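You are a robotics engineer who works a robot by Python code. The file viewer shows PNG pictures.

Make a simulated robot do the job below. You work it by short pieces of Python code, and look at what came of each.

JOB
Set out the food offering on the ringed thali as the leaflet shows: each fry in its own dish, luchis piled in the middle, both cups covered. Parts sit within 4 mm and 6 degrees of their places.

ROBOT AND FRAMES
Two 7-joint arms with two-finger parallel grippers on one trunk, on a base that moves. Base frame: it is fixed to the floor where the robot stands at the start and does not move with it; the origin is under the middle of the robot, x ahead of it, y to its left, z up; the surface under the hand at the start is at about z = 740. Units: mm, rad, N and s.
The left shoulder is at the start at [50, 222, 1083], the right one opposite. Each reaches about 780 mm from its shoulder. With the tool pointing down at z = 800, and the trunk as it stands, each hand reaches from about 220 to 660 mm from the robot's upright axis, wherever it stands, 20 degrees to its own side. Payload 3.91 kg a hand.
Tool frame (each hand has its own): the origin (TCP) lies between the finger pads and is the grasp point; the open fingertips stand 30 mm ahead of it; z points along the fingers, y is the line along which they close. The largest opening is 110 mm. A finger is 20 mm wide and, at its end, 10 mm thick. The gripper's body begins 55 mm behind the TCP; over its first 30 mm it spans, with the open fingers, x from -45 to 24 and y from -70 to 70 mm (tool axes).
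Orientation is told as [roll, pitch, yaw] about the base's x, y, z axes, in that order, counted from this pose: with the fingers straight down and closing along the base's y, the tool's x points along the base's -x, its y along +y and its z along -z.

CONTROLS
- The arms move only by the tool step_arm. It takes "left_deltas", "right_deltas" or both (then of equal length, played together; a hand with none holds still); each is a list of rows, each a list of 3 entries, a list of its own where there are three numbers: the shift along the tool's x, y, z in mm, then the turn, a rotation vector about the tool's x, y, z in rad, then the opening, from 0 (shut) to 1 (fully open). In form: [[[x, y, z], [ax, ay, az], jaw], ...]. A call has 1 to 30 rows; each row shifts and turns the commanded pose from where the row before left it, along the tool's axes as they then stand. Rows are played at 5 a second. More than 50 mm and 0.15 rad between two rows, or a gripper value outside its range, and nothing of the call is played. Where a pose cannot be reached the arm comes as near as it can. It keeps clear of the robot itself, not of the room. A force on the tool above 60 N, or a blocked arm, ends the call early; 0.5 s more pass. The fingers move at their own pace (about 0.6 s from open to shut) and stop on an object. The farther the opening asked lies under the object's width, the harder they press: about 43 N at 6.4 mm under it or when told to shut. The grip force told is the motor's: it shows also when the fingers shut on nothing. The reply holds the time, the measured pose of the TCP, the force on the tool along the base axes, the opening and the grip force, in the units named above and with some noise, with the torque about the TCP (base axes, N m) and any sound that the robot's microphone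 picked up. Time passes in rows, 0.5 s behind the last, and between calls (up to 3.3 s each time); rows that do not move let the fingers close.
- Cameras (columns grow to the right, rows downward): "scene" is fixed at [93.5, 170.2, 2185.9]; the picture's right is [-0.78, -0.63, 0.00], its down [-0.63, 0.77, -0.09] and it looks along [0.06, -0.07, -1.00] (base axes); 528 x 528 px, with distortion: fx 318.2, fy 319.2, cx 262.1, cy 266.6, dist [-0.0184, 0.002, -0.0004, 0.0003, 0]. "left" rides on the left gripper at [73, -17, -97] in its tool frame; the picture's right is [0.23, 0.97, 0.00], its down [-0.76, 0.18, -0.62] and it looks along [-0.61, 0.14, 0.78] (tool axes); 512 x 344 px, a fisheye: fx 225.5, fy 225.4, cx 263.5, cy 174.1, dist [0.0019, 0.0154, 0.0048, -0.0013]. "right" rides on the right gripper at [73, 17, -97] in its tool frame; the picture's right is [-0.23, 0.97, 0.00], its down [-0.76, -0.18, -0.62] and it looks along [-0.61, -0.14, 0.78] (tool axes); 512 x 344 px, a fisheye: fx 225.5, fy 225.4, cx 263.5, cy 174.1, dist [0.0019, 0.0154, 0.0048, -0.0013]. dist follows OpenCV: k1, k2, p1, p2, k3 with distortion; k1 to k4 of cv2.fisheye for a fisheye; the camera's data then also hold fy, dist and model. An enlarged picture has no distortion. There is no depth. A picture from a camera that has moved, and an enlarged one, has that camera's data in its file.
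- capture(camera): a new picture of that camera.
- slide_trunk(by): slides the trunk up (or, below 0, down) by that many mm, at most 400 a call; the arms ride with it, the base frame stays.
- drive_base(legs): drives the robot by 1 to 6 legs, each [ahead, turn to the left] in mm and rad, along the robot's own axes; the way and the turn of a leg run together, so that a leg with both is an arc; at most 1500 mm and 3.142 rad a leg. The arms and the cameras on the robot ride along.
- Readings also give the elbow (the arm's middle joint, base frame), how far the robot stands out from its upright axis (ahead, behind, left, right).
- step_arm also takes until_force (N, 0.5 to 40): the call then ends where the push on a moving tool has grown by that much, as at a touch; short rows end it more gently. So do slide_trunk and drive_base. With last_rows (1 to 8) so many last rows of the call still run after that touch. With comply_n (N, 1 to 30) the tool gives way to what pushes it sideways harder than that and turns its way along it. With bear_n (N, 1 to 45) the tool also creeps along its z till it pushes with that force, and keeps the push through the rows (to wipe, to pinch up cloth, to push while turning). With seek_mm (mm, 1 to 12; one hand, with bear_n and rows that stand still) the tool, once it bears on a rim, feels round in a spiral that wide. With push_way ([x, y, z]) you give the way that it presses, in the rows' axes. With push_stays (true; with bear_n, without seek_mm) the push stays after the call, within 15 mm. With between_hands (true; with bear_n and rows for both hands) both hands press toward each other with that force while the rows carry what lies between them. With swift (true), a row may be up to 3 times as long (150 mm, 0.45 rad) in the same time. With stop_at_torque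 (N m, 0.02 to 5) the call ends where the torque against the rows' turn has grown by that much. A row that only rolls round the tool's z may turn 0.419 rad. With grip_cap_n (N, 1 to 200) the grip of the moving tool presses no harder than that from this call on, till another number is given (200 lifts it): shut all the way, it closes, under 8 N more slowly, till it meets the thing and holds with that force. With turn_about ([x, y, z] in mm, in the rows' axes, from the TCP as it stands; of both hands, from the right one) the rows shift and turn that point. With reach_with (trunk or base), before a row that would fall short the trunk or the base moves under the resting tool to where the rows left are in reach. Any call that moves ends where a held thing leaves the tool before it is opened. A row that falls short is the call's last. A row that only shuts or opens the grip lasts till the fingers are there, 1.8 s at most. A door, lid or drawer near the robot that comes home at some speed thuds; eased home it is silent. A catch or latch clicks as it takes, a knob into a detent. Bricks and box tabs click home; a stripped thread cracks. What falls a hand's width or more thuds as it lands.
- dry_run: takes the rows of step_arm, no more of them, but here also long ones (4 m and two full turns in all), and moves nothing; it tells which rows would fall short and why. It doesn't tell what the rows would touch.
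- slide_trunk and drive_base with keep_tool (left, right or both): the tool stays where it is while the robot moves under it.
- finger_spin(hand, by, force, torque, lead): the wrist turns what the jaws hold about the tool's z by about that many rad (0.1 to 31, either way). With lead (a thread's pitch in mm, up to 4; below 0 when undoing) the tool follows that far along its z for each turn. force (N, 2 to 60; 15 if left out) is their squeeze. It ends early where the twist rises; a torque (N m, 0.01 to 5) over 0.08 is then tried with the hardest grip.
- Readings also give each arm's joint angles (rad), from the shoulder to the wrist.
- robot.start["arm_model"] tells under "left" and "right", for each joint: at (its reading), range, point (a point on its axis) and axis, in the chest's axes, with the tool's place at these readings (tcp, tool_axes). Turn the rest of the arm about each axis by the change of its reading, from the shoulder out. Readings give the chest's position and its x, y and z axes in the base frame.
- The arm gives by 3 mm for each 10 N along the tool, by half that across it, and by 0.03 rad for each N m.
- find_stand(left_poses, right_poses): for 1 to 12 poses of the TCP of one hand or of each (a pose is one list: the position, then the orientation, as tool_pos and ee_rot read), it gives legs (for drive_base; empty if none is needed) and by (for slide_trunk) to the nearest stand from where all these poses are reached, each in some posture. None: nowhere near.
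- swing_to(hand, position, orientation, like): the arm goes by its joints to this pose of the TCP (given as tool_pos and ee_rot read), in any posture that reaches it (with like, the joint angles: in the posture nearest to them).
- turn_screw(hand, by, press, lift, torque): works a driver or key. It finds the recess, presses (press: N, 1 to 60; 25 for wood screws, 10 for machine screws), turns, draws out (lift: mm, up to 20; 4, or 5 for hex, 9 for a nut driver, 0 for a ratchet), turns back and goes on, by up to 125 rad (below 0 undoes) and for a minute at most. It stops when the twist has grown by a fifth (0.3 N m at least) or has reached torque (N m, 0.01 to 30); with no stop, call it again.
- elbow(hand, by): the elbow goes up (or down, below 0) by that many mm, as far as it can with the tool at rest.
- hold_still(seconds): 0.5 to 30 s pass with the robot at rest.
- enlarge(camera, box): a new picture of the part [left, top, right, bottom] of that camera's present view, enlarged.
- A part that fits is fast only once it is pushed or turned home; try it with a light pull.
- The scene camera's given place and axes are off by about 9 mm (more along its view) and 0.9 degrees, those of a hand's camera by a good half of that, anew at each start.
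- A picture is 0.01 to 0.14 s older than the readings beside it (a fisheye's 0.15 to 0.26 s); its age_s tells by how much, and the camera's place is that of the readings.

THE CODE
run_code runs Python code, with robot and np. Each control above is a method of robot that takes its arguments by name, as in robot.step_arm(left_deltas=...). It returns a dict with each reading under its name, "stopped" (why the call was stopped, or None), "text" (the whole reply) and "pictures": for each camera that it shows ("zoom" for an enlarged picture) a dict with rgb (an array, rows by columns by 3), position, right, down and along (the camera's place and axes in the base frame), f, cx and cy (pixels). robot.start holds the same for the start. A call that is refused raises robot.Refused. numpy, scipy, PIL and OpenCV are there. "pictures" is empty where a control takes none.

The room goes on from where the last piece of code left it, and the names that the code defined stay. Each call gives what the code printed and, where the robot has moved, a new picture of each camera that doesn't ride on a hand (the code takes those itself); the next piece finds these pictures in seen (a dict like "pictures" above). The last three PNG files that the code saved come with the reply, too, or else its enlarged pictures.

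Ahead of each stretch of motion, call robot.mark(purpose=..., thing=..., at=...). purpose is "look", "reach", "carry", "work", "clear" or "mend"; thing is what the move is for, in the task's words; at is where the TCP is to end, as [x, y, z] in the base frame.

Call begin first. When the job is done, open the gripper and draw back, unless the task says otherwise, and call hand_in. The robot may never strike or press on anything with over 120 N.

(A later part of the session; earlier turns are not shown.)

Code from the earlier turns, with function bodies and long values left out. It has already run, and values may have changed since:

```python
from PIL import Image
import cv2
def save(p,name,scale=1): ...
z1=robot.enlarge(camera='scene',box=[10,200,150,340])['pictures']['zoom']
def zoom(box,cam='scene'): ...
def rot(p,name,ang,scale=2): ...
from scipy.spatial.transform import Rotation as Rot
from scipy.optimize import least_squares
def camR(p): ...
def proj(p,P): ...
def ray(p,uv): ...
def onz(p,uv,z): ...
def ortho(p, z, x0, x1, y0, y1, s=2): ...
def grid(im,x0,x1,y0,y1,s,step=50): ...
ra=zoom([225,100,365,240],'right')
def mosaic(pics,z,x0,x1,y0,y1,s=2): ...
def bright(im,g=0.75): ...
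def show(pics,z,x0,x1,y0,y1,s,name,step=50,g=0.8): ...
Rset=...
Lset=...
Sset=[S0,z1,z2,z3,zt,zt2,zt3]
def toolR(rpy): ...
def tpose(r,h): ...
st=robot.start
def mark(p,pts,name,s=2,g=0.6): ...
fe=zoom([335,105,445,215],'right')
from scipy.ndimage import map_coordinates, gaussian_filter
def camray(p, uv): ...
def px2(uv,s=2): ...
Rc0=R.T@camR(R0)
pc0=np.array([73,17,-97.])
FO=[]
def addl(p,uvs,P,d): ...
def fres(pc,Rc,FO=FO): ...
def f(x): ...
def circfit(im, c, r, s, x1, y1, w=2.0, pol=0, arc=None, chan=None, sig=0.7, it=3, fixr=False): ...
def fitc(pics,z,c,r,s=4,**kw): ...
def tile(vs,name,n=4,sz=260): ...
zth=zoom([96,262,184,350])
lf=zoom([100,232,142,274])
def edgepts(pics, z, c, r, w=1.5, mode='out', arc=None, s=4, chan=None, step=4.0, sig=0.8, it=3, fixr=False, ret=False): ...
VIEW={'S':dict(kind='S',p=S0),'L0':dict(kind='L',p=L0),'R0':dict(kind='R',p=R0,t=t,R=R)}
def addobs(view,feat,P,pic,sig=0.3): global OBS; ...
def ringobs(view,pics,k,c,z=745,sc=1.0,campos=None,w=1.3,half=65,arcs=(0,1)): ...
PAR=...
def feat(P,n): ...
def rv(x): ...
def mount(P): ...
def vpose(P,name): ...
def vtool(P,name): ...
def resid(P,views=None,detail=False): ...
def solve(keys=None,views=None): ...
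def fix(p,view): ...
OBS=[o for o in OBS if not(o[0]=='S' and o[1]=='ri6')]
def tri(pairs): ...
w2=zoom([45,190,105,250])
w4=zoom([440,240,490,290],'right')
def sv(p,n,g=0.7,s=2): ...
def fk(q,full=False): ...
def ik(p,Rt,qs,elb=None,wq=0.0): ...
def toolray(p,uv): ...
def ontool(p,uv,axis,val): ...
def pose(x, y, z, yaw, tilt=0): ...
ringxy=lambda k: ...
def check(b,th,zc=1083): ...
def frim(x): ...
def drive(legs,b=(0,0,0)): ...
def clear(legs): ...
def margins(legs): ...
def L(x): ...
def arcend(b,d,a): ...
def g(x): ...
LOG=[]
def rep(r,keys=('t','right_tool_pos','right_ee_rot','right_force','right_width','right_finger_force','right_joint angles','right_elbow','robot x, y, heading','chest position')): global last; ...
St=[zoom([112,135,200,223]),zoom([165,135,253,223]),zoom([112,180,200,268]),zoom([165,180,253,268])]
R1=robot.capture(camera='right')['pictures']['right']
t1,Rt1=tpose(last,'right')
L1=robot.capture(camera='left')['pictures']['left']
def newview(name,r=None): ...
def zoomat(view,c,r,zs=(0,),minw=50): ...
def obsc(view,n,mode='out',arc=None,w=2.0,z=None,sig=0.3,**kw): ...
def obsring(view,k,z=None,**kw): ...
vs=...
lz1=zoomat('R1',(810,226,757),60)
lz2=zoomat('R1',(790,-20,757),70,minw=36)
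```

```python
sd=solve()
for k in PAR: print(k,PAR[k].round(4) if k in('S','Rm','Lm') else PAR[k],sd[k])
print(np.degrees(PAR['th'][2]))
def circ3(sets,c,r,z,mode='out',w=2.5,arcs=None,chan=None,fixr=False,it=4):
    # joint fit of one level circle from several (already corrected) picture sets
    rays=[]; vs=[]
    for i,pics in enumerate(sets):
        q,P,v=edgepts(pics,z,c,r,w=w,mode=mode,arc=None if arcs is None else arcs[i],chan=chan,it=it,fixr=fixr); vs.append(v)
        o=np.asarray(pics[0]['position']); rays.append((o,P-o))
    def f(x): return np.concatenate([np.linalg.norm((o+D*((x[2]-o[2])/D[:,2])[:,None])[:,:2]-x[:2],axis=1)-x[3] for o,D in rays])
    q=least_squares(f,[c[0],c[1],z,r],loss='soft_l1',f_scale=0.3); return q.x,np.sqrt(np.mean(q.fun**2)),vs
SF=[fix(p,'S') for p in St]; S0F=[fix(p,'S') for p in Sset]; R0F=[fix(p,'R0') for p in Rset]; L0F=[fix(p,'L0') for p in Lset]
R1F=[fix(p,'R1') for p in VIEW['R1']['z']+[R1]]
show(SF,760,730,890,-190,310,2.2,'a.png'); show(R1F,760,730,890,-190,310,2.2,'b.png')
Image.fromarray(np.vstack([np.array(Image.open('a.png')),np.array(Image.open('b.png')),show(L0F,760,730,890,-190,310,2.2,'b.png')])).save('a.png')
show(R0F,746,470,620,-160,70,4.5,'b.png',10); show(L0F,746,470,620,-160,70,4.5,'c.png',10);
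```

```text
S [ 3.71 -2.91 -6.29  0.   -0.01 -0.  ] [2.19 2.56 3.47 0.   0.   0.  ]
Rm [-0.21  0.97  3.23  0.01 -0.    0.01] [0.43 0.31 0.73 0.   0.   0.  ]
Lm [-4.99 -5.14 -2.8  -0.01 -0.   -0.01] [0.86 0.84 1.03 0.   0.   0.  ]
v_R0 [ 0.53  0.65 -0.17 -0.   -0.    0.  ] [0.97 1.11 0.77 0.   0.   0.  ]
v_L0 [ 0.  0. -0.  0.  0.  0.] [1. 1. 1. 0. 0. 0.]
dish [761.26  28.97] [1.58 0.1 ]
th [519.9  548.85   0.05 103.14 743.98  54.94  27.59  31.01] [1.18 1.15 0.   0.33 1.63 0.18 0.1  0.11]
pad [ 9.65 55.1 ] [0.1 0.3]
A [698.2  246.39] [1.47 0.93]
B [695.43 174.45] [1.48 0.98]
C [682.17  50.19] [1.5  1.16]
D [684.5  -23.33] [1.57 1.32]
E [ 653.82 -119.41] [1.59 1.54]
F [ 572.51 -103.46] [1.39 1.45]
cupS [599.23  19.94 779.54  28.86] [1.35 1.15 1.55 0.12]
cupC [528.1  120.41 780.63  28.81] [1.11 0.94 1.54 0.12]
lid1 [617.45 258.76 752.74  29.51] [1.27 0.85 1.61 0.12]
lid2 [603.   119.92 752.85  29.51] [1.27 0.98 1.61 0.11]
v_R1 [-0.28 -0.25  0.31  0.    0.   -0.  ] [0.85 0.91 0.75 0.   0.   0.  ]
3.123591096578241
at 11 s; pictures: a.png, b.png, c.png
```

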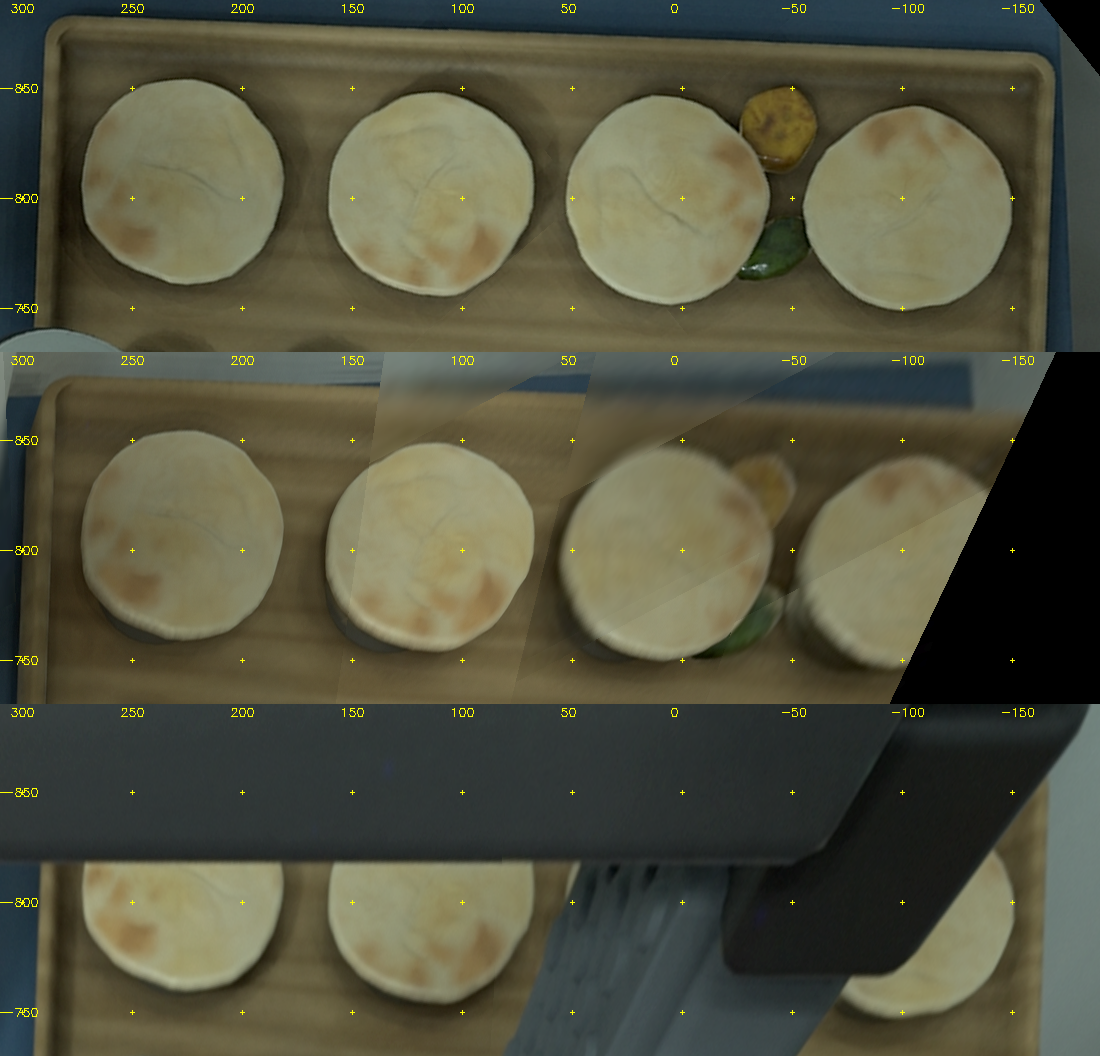

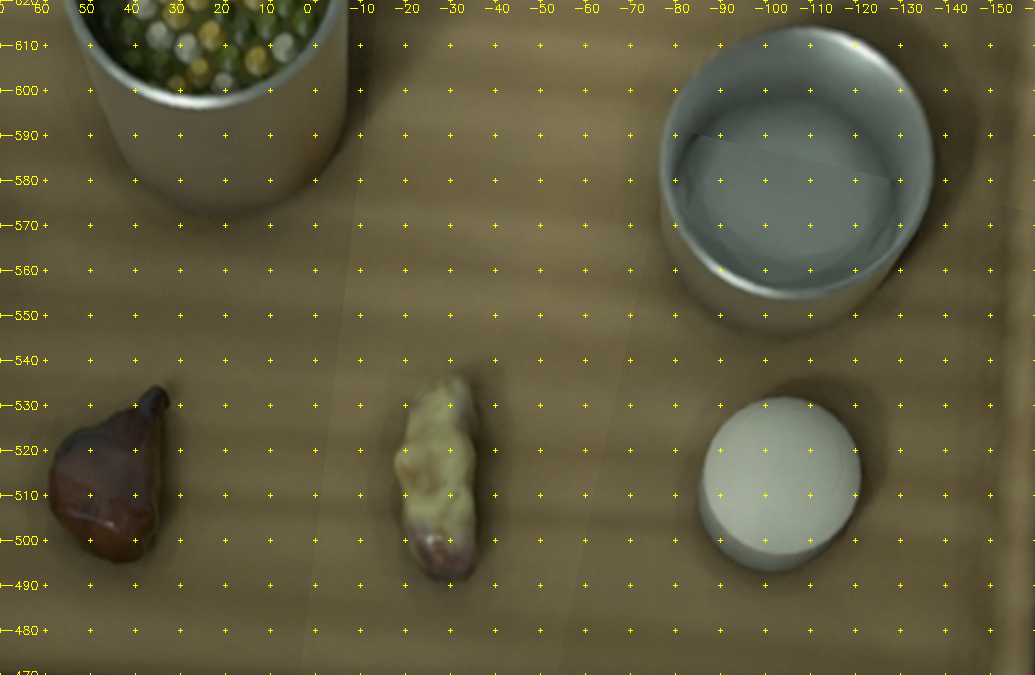

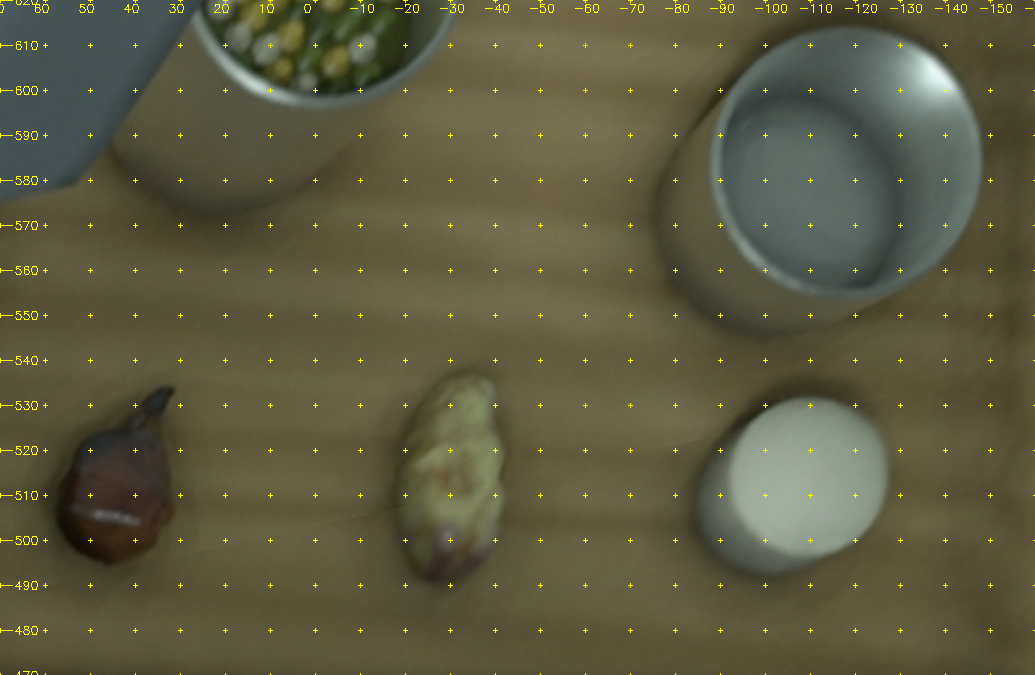

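```python
def sweep(A,B,box,zs,s=2):
    o=[]
    for z in zs:
        a=mosaic(A,z,*box,s).astype(float).mean(2); b=mosaic(B,z,*box,s).astype(float).mean(2)
        a=gaussian_filter(a,1.5)-gaussian_filter(a,10); b=gaussian_filter(b,1.5)-gaussian_filter(b,10)
        o.append(np.corrcoef(a[8:-8,8:-8].ravel(),b[8:-8,8:-8].ravel())[0,1])
    return zs[int(np.argmax(o))],round(max(o),2)
zs=np.arange(738,752,0.5)
print(sweep(S0F,[fix(ra,'R0')],(540,640,-72,-15),zs),sweep(S0F,R1F,(490,600,160,220),zs),sweep(S0F,R1F,(640,740,90,135),zs),sweep(S0F,L0F,(490,600,160,220),zs))
q,e,vs=circ3([SF,[fix(ra,'R0')],L0F],(510,-102),17.2,754,w=1.5); print('white top',q,e)
q,e,v2=circ3([S0F,R1F],(617.5,258.8),5,775,w=2,mode='any'); print('knob top',q,e); vs+=v2
tile(vs,'a.png',5,200)
# leaflet plane
LB=np.array([695.3,338.3,743.8]); LT=np.array([843.4,344.9,1002.9])
print(tri([(fix(z1,'S'),[(497,165)]),(fix(fe,'R0'),px2([(938,610)]))]),tri([(fix(w2,'S'),[(885-528,172)]),(fix(w4,'R0'),[(833-512,382)])]))
def planepic(p,O,U,V,w,h,s):
    a,b=np.meshgrid(np.arange(0,w,1/s),np.arange(h,0,-1/s))
    uv=proj(p,O+a.reshape(-1,1)*U+b.reshape(-1,1)*V).astype(np.float32)
    return cv2.remap(p['rgb'].astype(np.uint8),uv[:,0].reshape(a.shape),uv[:,1].reshape(a.shape),cv2.INTER_CUBIC)
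LB=tri([(fix(z1,'S'),[(497,165)]),(fix(fe,'R0'),px2([(938,610)]))])[0]; LT=tri([(fix(w2,'S'),[(885-528,172)]),(fix(w4,'R0'),[(833-512,382)])])[0]
LL=onz(fix(z1,'S'),[(284,441)],LB[2])[0]; LU=(LB-LL)/np.linalg.norm(LB-LL); LV=LT-LB; LV-=LU*(LV@LU); LV/=np.linalg.norm(LV); print(LL,LU,LV)
Image.fromarray(planepic(fix(lf,'S'),LB-150*LU,LU,LV,150,150,7)).save('b.png')
```

```text
(np.float64(743.5), np.float64(0.98)) (np.float64(744.0), np.float64(0.95)) (np.float64(743.5), np.float64(0.89)) (np.float64(744.0), np.float64(0.99))
white top [ 509.77 -101.92  754.3    16.99] 0.17645697480380487
knob top [617.51 258.75 773.75   6.07] 0.22157566239687235
(array([696.18, 340.58, 741.87]), [1.0, 1.0]) (array([ 845.08,  346.82, 1001.73]), [0.6, 0.6])
[676.71 761.25 741.87] [ 0.05 -1.    0.  ] [0.5  0.02 0.87]
at 11 s; pictures: a.png, b.png
```

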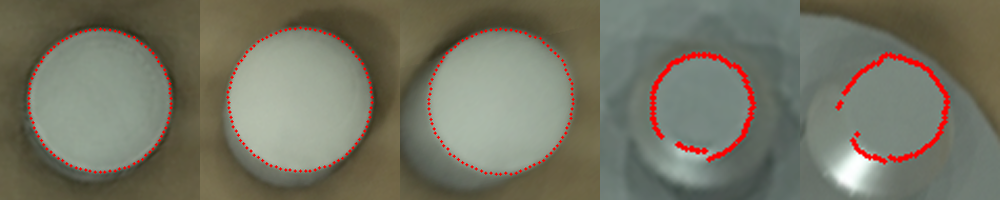

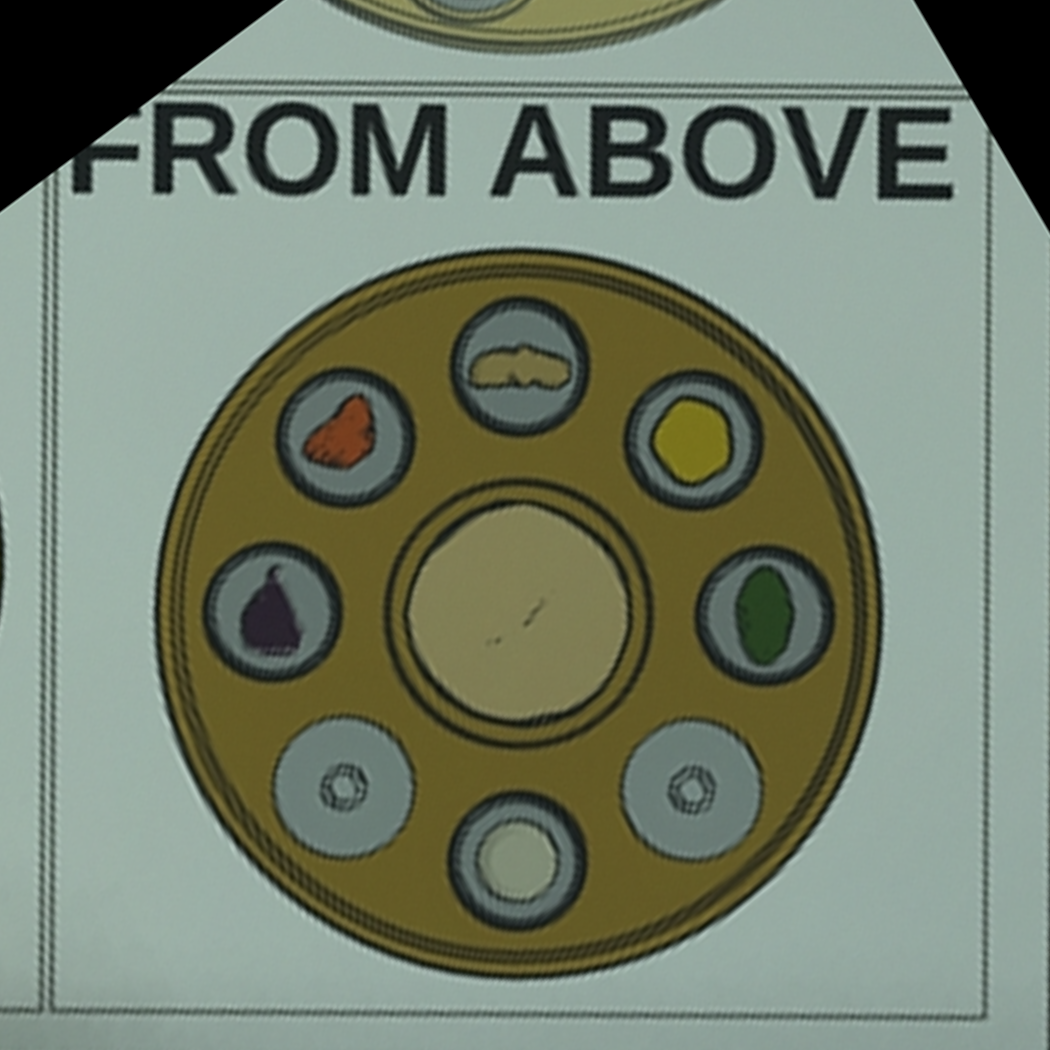

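```python
T={'lu4':pose(795,-102,780,-62,12),'lu4v':pose(795,-102,780,-62,0),'lu3':pose(799,6,780,-62,12),'lu1':pose(808,227,780,-45,12),'yel':pose(832,-42,777,-25,20),'E':pose(654,-119,781,-60),'F':pose(572,-103,781,-45),'white':pose(510,-102,778,-30),'beige':pose(512,-27,778,-5),'purple':pose(510,45,778,-15),'cupC':pose(528,120,795,-30),'cupCup':pose(528,140,850,-30),'orange':pose(520,255,778,0),'orangeup':pose(520,265,840,0)}
for k,y in ((0,-25),(1,25),(2,-70),(4,-25)): T['r%d'%k]=pose(*ringxy(k),781,y)
T['r1b']=pose(*ringxy(1),781,-42); T['r1up']=pose(*ringxy(1),850,-42)
for th in (41.4,49):
    print(th)
    for n,(q,e,m,j) in check(np.array([90,266.5]),th).items(): print('  ',n,q,round(e,1),round(m,2),j)
```

```text
41.4
   lu4 [ 1.01  1.46 -1.43  0.82 -1.53  1.14 -1.95] 0.0 0.79 3
   lu4v [ 0.95  1.29 -1.16  0.39 -1.46  1.35 -2.28] 0.0 0.36 3
   lu3 [ 1.06  1.38 -1.37  1.05 -1.72  1.25 -1.63] 0.0 0.76 5
   lu1 [ 1.17  0.95 -1.28  1.   -1.96  1.41 -1.57] 0.0 0.6 5
   yel [ 1.02  1.45 -1.43  0.98 -1.66  0.94 -2.36] 0.0 0.64 6
   E [ 1.39  1.95 -1.87  1.43 -1.43  1.12 -1.94] 0.0 0.62 1
   F [ 1.44  2.21 -1.91  1.8  -1.59  1.12 -2.05] 0.0 0.36 1
   white [ 1.41  2.39 -1.96  1.99 -1.67  1.07 -2.29] 0.0 0.18 1
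   beige [ 1.29  2.25 -1.91  2.17 -1.75  1.01 -2.39] 0.0 0.31 1
   purple [ 1.23  2.08 -1.85  2.3  -1.85  1.03 -1.88] 0.0 0.22 3
   cupC [ 1.22  1.84 -1.69  2.31 -1.83  1.17 -1.37] 0.0 0.2 3
   cupCup [ 1.33  1.83 -1.55  2.37 -1.68  1.38 -1.35] 0.0 0.14 3
   orange [ 1.02  1.32 -1.41  2.22 -1.91  1.35 -1.49] 0.0 0.3 3
   orangeup [ 1.14  1.32 -1.31  2.27 -1.75  1.52 -1.48] 0.0 0.24 3
   r0 [ 1.28  0.21 -1.32  0.76 -1.9   1.49 -1.45] 0.0 0.52 5
   r1 [ 1.36 -0.21 -1.42  0.14 -1.8   1.38 -2.5 ] 6.9 0.1 3
   r2 [ 1.32 -0.22 -1.37  0.38 -1.9   1.44 -0.59] 0.0 0.18 1
   r4 [ 1.08  0.23 -1.31  1.54 -2.05  1.68 -0.77] 0.0 0.33 5
   r1b [ 1.36 -0.21 -1.4   0.14 -1.82  1.39 -1.34] 6.9 0.1 3
   r1up [ 1.47 -0.16 -1.35  0.26 -1.83  1.53 -1.28] 0.1 0.22 3
49
   lu4 [ 1.11  1.65 -1.74  0.87 -1.31  1.03 -1.99] 0.0 0.82 2
   lu4v [ 0.79  1.49 -1.46  0.47 -0.98  1.24 -2.33] 0.0 0.43 3
   lu3 [ 1.11  1.59 -1.57  1.12 -1.57  1.14 -1.63] 0.0 0.87 5
   lu1 [ 1.09  1.2  -1.29  1.15 -1.87  1.36 -1.51] 0.0 0.65 5
   yel [ 1.11  1.64 -1.69  1.04 -1.49  0.82 -2.38] 0.0 0.62 6
   E [ 1.56  2.16 -1.95  1.42 -1.5   1.19 -2.  ] 0.0 0.4 1
   F [ 1.53  2.43 -1.95  1.78 -1.63  1.17 -2.14] 0.0 0.14 1
   white [-0.12  2.18 -1.7   1.96 -2.35 -0.33 -1.03] 0.0 0.39 1
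   beige [-0.18  2.25 -1.47  2.16 -2.21 -0.14 -1.49] 0.0 0.31 1
   purple [ 1.08  2.26 -1.88  2.31 -1.83  0.86 -1.93] 0.1 0.2 3
   cupC [ 1.29  2.08 -1.82  2.36 -1.84  1.13 -1.43] 0.0 0.15 3
   cupCup [ 1.41  2.09 -1.66  2.43 -1.69  1.36 -1.42] 0.0 0.08 3
   orange [ 1.07  1.53 -1.54  2.31 -1.92  1.24 -1.46] 0.0 0.21 3
   orangeup [ 1.2   1.56 -1.43  2.37 -1.74  1.42 -1.47] 0.0 0.15 3
   r0 [ 1.21  0.47 -1.27  1.03 -1.91  1.52 -1.33] 0.0 0.49 5
   r1 [ 1.3   0.18 -1.36  0.68 -1.86  1.46 -2.24] 0.0 0.55 5
   r2 [ 1.24  0.1  -1.27  0.82 -1.99  1.53 -0.39] 0.0 0.48 5
   r4 [ 1.03  0.41 -1.26  1.68 -2.05  1.7  -0.68] 0.0 0.31 5
   r1b [ 1.28  0.18 -1.31  0.68 -1.91  1.48 -1.07] 0.0 0.53 5
   r1up [ 1.38  0.22 -1.27  0.79 -1.88  1.62 -1.02] 0.0 0.39 5
at 11 s; pictures: none, as the robot has not moved
```

```python
robot.mark(purpose='reach',thing='the first dish (finish the stand before tray and thali)',at=[396,528,1002])
r=robot.drive_base(legs=[[0,0.10]]); rep(r); print(r['text'].splitlines()[-3:])
newview('R2'); vs=[obsc('R2','mid','valley',w=4,it=5)]
for n in 'AB': vs.append(obsc('R2',n,w=3,it=4))
sd=solve(['v_R2'],['R2'])
for k in range(8): vs+=obsring('R2',k)[:1]
print(PAR['v_R2']); sv(VIEW['R2']['p'],'a.png')
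```

```text
stopped: None | t=11.9 tool_pos=[396.7, 527.1, 1001.7] ee_rot=[0.0, -0.001, 0.82] force=[1.6, -0.4, 0.4] width=109.9 finger_force=0.1 joint angles=[1.51, 0.335, -1.131, 1.749, -1.555, 1.993, -1.737] elbow=[539.9, 306.9, 1073.0] robot x, y, heading=[90.1, 266.6, 0.819] chest position=[89.3, 266.7, 1082.3]
['chest position: [89.3, 266.7, 1082.3]', 'chest axes: [[0.6824, 0.731, -0.0002], [-0.731, 0.6824, 0.0004], [0.0004, -0.0002, 1.0]]', 'stops so far: 1']
R2 mid off [ 3.45 -3.06 -0.17] 90
R2 A off [ 2.29 -3.53 -0.06] 88
R2 B off [ 2.1  -3.4  -0.09] 89
[-3.43  2.69  0.08 -0.   -0.    0.  ]
at 12 s; pictures: scene, a.png
```

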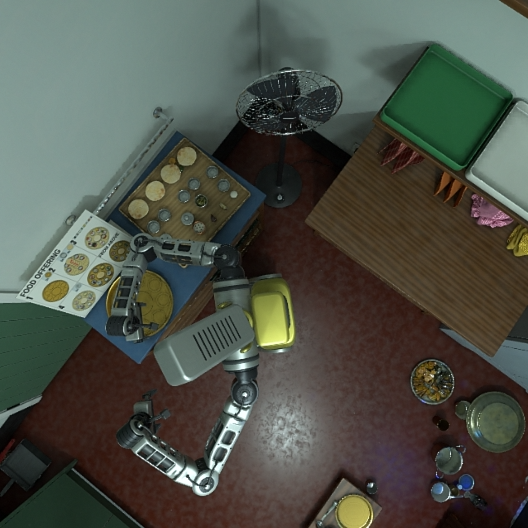

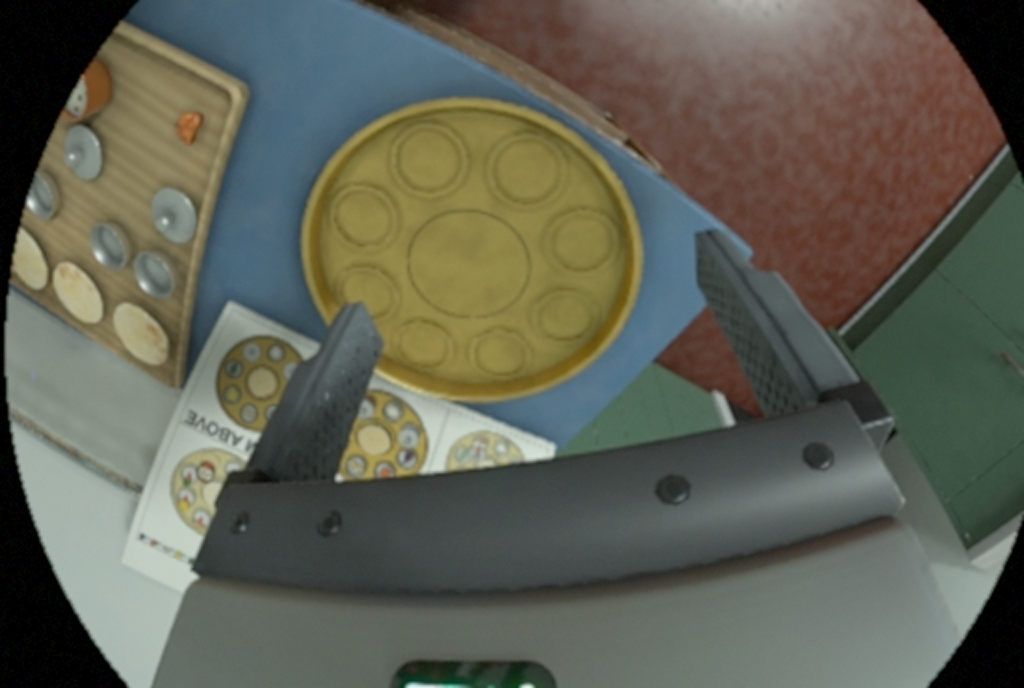

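```python
print(VIEW['R2']['t'],np.asarray(VIEW['R2']['p']['position'])-VIEW['R2']['R']@pc0, VIEW['R2']['p']['age_s'])
print(np.asarray(R1['position'])-VIEW['R1']['R']@pc0,t1)
old=VIEW['R2']['p']
newview('R2b'); p=VIEW['R2b']['p']; print(np.asarray(p['position'])-VIEW['R2b']['R']@pc0,p['age_s'])
obsc('R2b','mid','valley',w=6,it=5)
for n in 'AB': obsc('R2b',n,w=5,it=5)
lf2=zoom([102,160,162,222],'right'); Image.fromarray(planepic(fix(lf2,'R2b'),LB-150*LU,LU,LV,150,150,7)).save('a.png')
def chest(r): return np.array(r['chest position']),np.array(r['chest axes']).T
for r in [st]+LOG:
    c,Rch=chest(r); a,b=fk(np.array(r['right_joint angles'])); print(c+Rch@a,r['right_tool_pos'])
```

```text
[ 397.23  526.94 1002.61] [ 397.76  526.79 1003.53] 0.234
[ 420.49  495.32 1004.  ] [ 420.9  495.9 1002.4]
[ 397.76  526.79 1003.53] 0.234
R2b mid off [ 3.4  -3.09 -0.13] 90
R2b A off [ 2.3  -3.52 -0.06] 88
R2b B off [ 2.1  -3.38 -0.09] 88
[ 400.39  -48.36 1002.32] [399.3, -47.1, 1002.5]
[ 170.25  283.26 1001.82] [170.8, 283.3, 1002.8]
[ 421.2   495.75 1001.92] [420.9, 495.9, 1002.4]
[ 397.03  527.1  1001.83] [396.7, 527.1, 1001.7]
at 12 s; pictures: a.png
```

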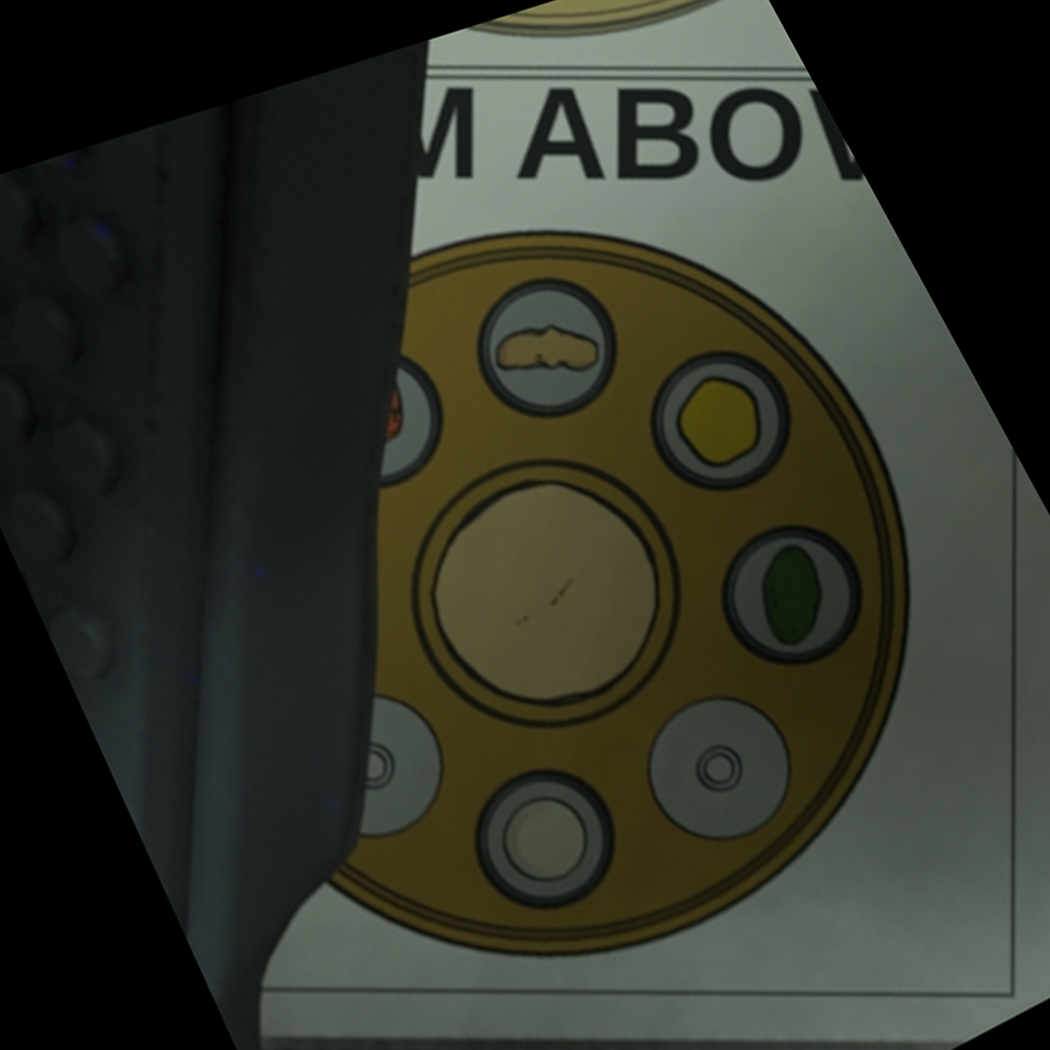

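```python
OBS=[o for o in OBS if o[0]!='R2b']; PAR.pop('v_R2b')
LF2=planepic(fix(lf2,'R2'),LB-150*LU,LU,LV,150,150,7)
for v in ('R0','R1','R2'): VIEW[v]['sig']=np.r_[4,4,0.9,.0012,.0012,.006]
VIEW['R2']['sig']=np.r_[2.5,2.5,0.9,.0012,.0012,.004]
sd=solve()
for k in PAR: print(k,PAR[k].round(4) if k in('S','Rm','Lm') else PAR[k])
def refix():
    global SF,S0F,R0F,L0F,R1F,R2F
    SF=[fix(p,'S') for p in St]; S0F=[fix(p,'S') for p in Sset]; R0F=[fix(p,'R0') for p in Rset]; L0F=[fix(p,'L0') for p in Lset]
    R1F=[fix(p,'R1') for p in VIEW['R1']['z']+[R1]]; R2F=[fix(p,'R2') for p in VIEW['R2']['z']+[VIEW['R2']['p']]]
zz=zoomat('R2',np.r_[PAR['th'][:2],760],160); refix()
q,e,vs=circ3([[fix(zth,'S')],[fix(zz,'R2')]],PAR['th'][:2],150,762,w=3,chan=(1,0.5,-1.5),arcs=[[(-40,170)],None]); print('thali rim',q,e)
show([fix(zz,'R2')],q[2],PAR['th'][0]-160,PAR['th'][0]+160,PAR['th'][1]-160,PAR['th'][1]+160,3.2,'a.png',10)
a=mosaic(S0F,758,440,900,-180,320,2.2); b=mosaic(R1F+R0F[:1],758,440,900,-180,320,2.2)
Image.fromarray(grid(bright(a),440,900,-180,320,2.2)).save('b.png'); show(R1F,758,440,900,150,320,2.2,'c.png');
```

```text
S [ 15.08   3.17 -51.14   0.01  -0.01   0.  ]
Rm [-0.1   0.61  3.02  0.   -0.    0.  ]
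Lm [-1.91  0.29 -4.2  -0.01 -0.   -0.01]
v_R0 [ 3.19 17.2  -0.34 -0.   -0.   -0.  ]
v_L0 [ 0.  0.  0. -0. -0.  0.]
dish [774.82  27.76]
th [513.86 542.26   0.06  98.98 758.2   52.71  26.42  29.82]
pad [ 9.66 55.16]
A [684.95 252.17]
B [682.36 183.2 ]
C [669.71  64.09]
D [671.97  -6.39]
E [642.6  -98.51]
F [564.68 -83.33]
cupS [590.14  34.96 792.51  27.65]
cupC [521.97 131.17 793.29  27.63]
lid1 [607.56 264.   766.61  28.3 ]
lid2 [593.77 130.84 766.71  28.3 ]
v_R1 [ 0.42 -3.31  0.08  0.    0.   -0.  ]
v_R2 [-1.76 -1.87  0.57  0.    0.    0.  ]
thali rim [515.65 543.02 758.6  150.6 ] 1.654270234529309
at 12 s; pictures: a.png, b.png, c.png
```

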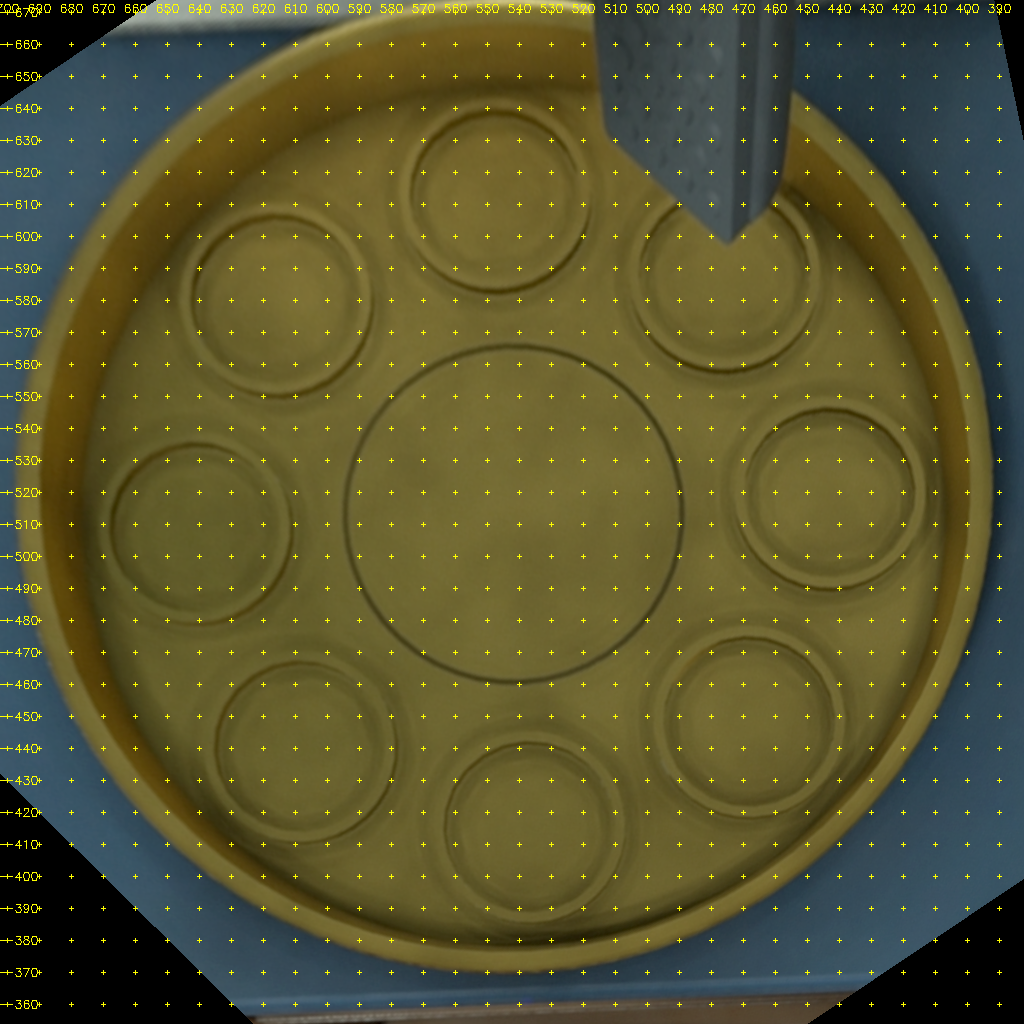

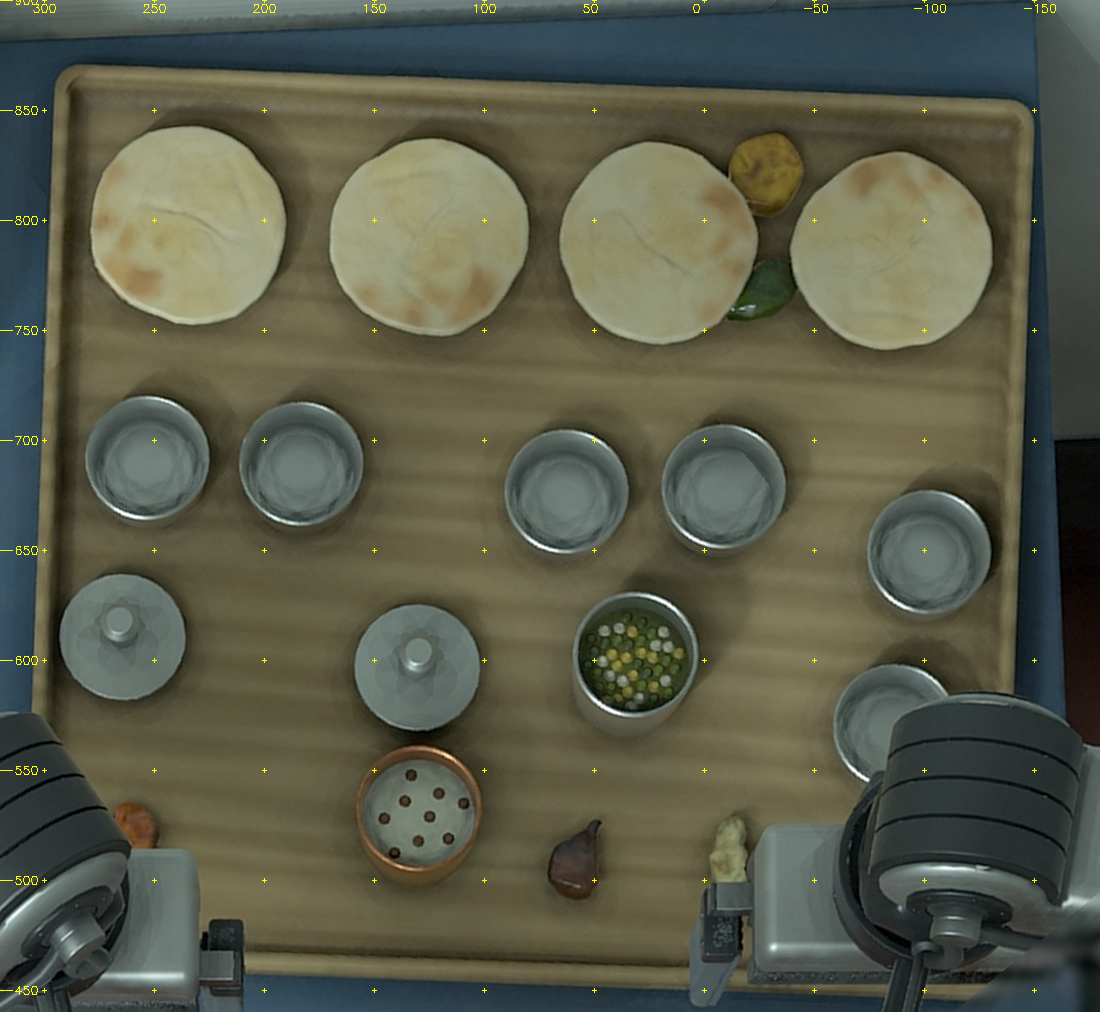

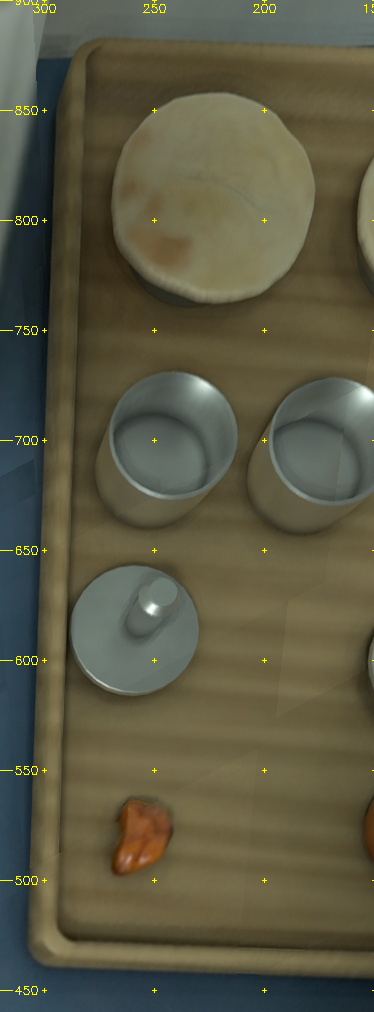

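```python
def resid(P,views=None,detail=False):
    out=[]; poses={}; det=[]; k_=103.1/P['th'][3]
    for vw,fe_,d,sg in OBS:
        if views is not None and vw not in views: continue
        if vw not in poses: poses[vw]=vpose(P,vw)
        o,Rm=poses[vw]; D=d@Rm.T; c,r=feat(P,fe_)
        X=o+D*((c[2]-o[2])/D[:,2])[:,None]
        e=k_*((X[:,:2]-c[:2]).ravel() if r is None else np.hypot(X[:,0]-c[0],X[:,1]-c[1])-r)
        u=e/sg/(1 if r is None else 1.5)
        out.append(u/(1+(u/1.5)**2)**0.25); det.append((vw,fe_,round(float(np.sqrt(np.mean(e**2))),2)))
    if detail: return det
    pc,Rc=mount(P); w,g=P['pad']
    out.append(fres(pc,Rc,[(r,Q*np.array([w/10,g/55,1]),d) for r,Q,d in FO])/0.25)
    out+= [(P['pad']-[10,55])/[0.5,0.3],P['S']/np.r_[7,7,12,[.012]*3],P['Rm']/np.r_[[4]*3,[.007]*3],P['Lm']/np.r_[[4]*3,[.007]*3]]
    for k in P:
        if k.startswith('v_') and k[2:] in VIEW and (views is None or k[2:] in views): out.append(P[k]/VIEW[k[2:]].get('sig',np.r_[[1.0]*3,[.0015]*3]))
    return np.concatenate(out)
def solve(keys=None,views=None):
    keys=keys or list(PAR); sz=[len(PAR[k]) for k in keys]; ix=np.cumsum([0]+sz)
    def un(x):
        P=dict(PAR)
        for i,k in enumerate(keys): P[k]=x[ix[i]:ix[i+1]]
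        return P
    x0=np.concatenate([PAR[k] for k in keys]).astype(float)
    q=least_squares(lambda x:np.r_[resid(un(x),views),(x-x0)*0.01],x0,x_scale='jac',max_nfev=40)
    PAR.update(un(q.x)); sd=np.sqrt(np.diag(np.linalg.inv(q.jac.T@q.jac)))
    return {k:sd[ix[i]:ix[i+1]] for i,k in enumerate(keys)}
VIEW['R0']['sig']=np.r_[2.5,2.5,0.9,.0012,.0012,.004]; VIEW['R1']['sig']=VIEW['R0']['sig']
sd=solve(); sd=solve()
for k in PAR: print(k,PAR[k].round(4) if k in('S','Rm','Lm') else PAR[k],sd[k])
refix()
q,e,vs=circ3([[fix(zth,'S')],[fix(zz,'R2')]],PAR['th'][:2],150,762,w=3,chan=(1,0.5,-1.5),arcs=[[(-40,170)],[(-30,20),(40,290)]]); print('thali rim',q,e)
show([fix(zz,'R2')],q[2],PAR['th'][0]-160,PAR['th'][0]+160,PAR['th'][1]-160,PAR['th'][1]+160,3.2,'a.png',10)
a=mosaic(S0F,758,440,900,-180,320,2.2); b=mosaic(R1F,758,440,900,150,320,2.2)
Image.fromarray(np.hstack([grid(bright(b),440,900,150,320,2.2),grid(bright(a),440,900,-180,320,2.2)])).save('b.png')
```

```text
S [ 5.13 -4.48 -8.36  0.01 -0.01 -0.  ] [2.58 2.77 5.72 0.   0.   0.  ]
Rm [-0.25  0.69  3.22  0.   -0.    0.  ] [0.41 0.31 0.69 0.   0.   0.  ]
Lm [-3.57 -5.17 -3.21 -0.01 -0.   -0.01] [1.41 1.41 0.9  0.   0.   0.  ]
v_R0 [ 2.17  0.73 -0.29 -0.   -0.   -0.  ] [1.68 2.15 0.64 0.   0.   0.  ]
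v_L0 [-0. -0. -0. -0.  0. -0.] [1. 1. 1. 0. 0. 0.]
dish [761.31  28.91] [2.06 0.15]
th [520.98 548.75   0.05 103.06 744.01  54.88  27.51  31.05] [1.86 1.93 0.   0.55 2.15 0.29 0.15 0.17]
pad [ 9.64 55.07] [0.1  0.29]
A [698.98 246.58] [2.44 1.6 ]
B [696.25 174.76] [2.45 1.7 ]
C [683.04  50.72] [2.48 2.02]
D [685.34 -22.69] [2.55 2.29]
E [ 654.7  -118.61] [2.54 2.67]
F [ 573.55 -102.76] [2.23 2.54]
cupS [600.15  20.43 779.74  28.81] [2.18 2.05 2.   0.17]
cupC [529.18 120.69 780.53  28.77] [1.84 1.68 1.98 0.17]
lid1 [618.4  258.95 752.76  29.47] [2.11 1.49 2.11 0.17]
lid2 [603.97 120.29 752.86  29.47] [2.11 1.73 2.11 0.17]
v_R1 [ 0.81 -0.33  0.    0.    0.   -0.  ] [1.44 1.59 0.56 0.   0.   0.  ]
v_R2 [-2.23  2.19  0.5   0.    0.    0.  ] [1.47 1.67 0.56 0.   0.   0.  ]
thali rim [521.02 548.66 760.26 151.75] 0.21282114266134466
at 12 s; pictures: a.png, b.png
```

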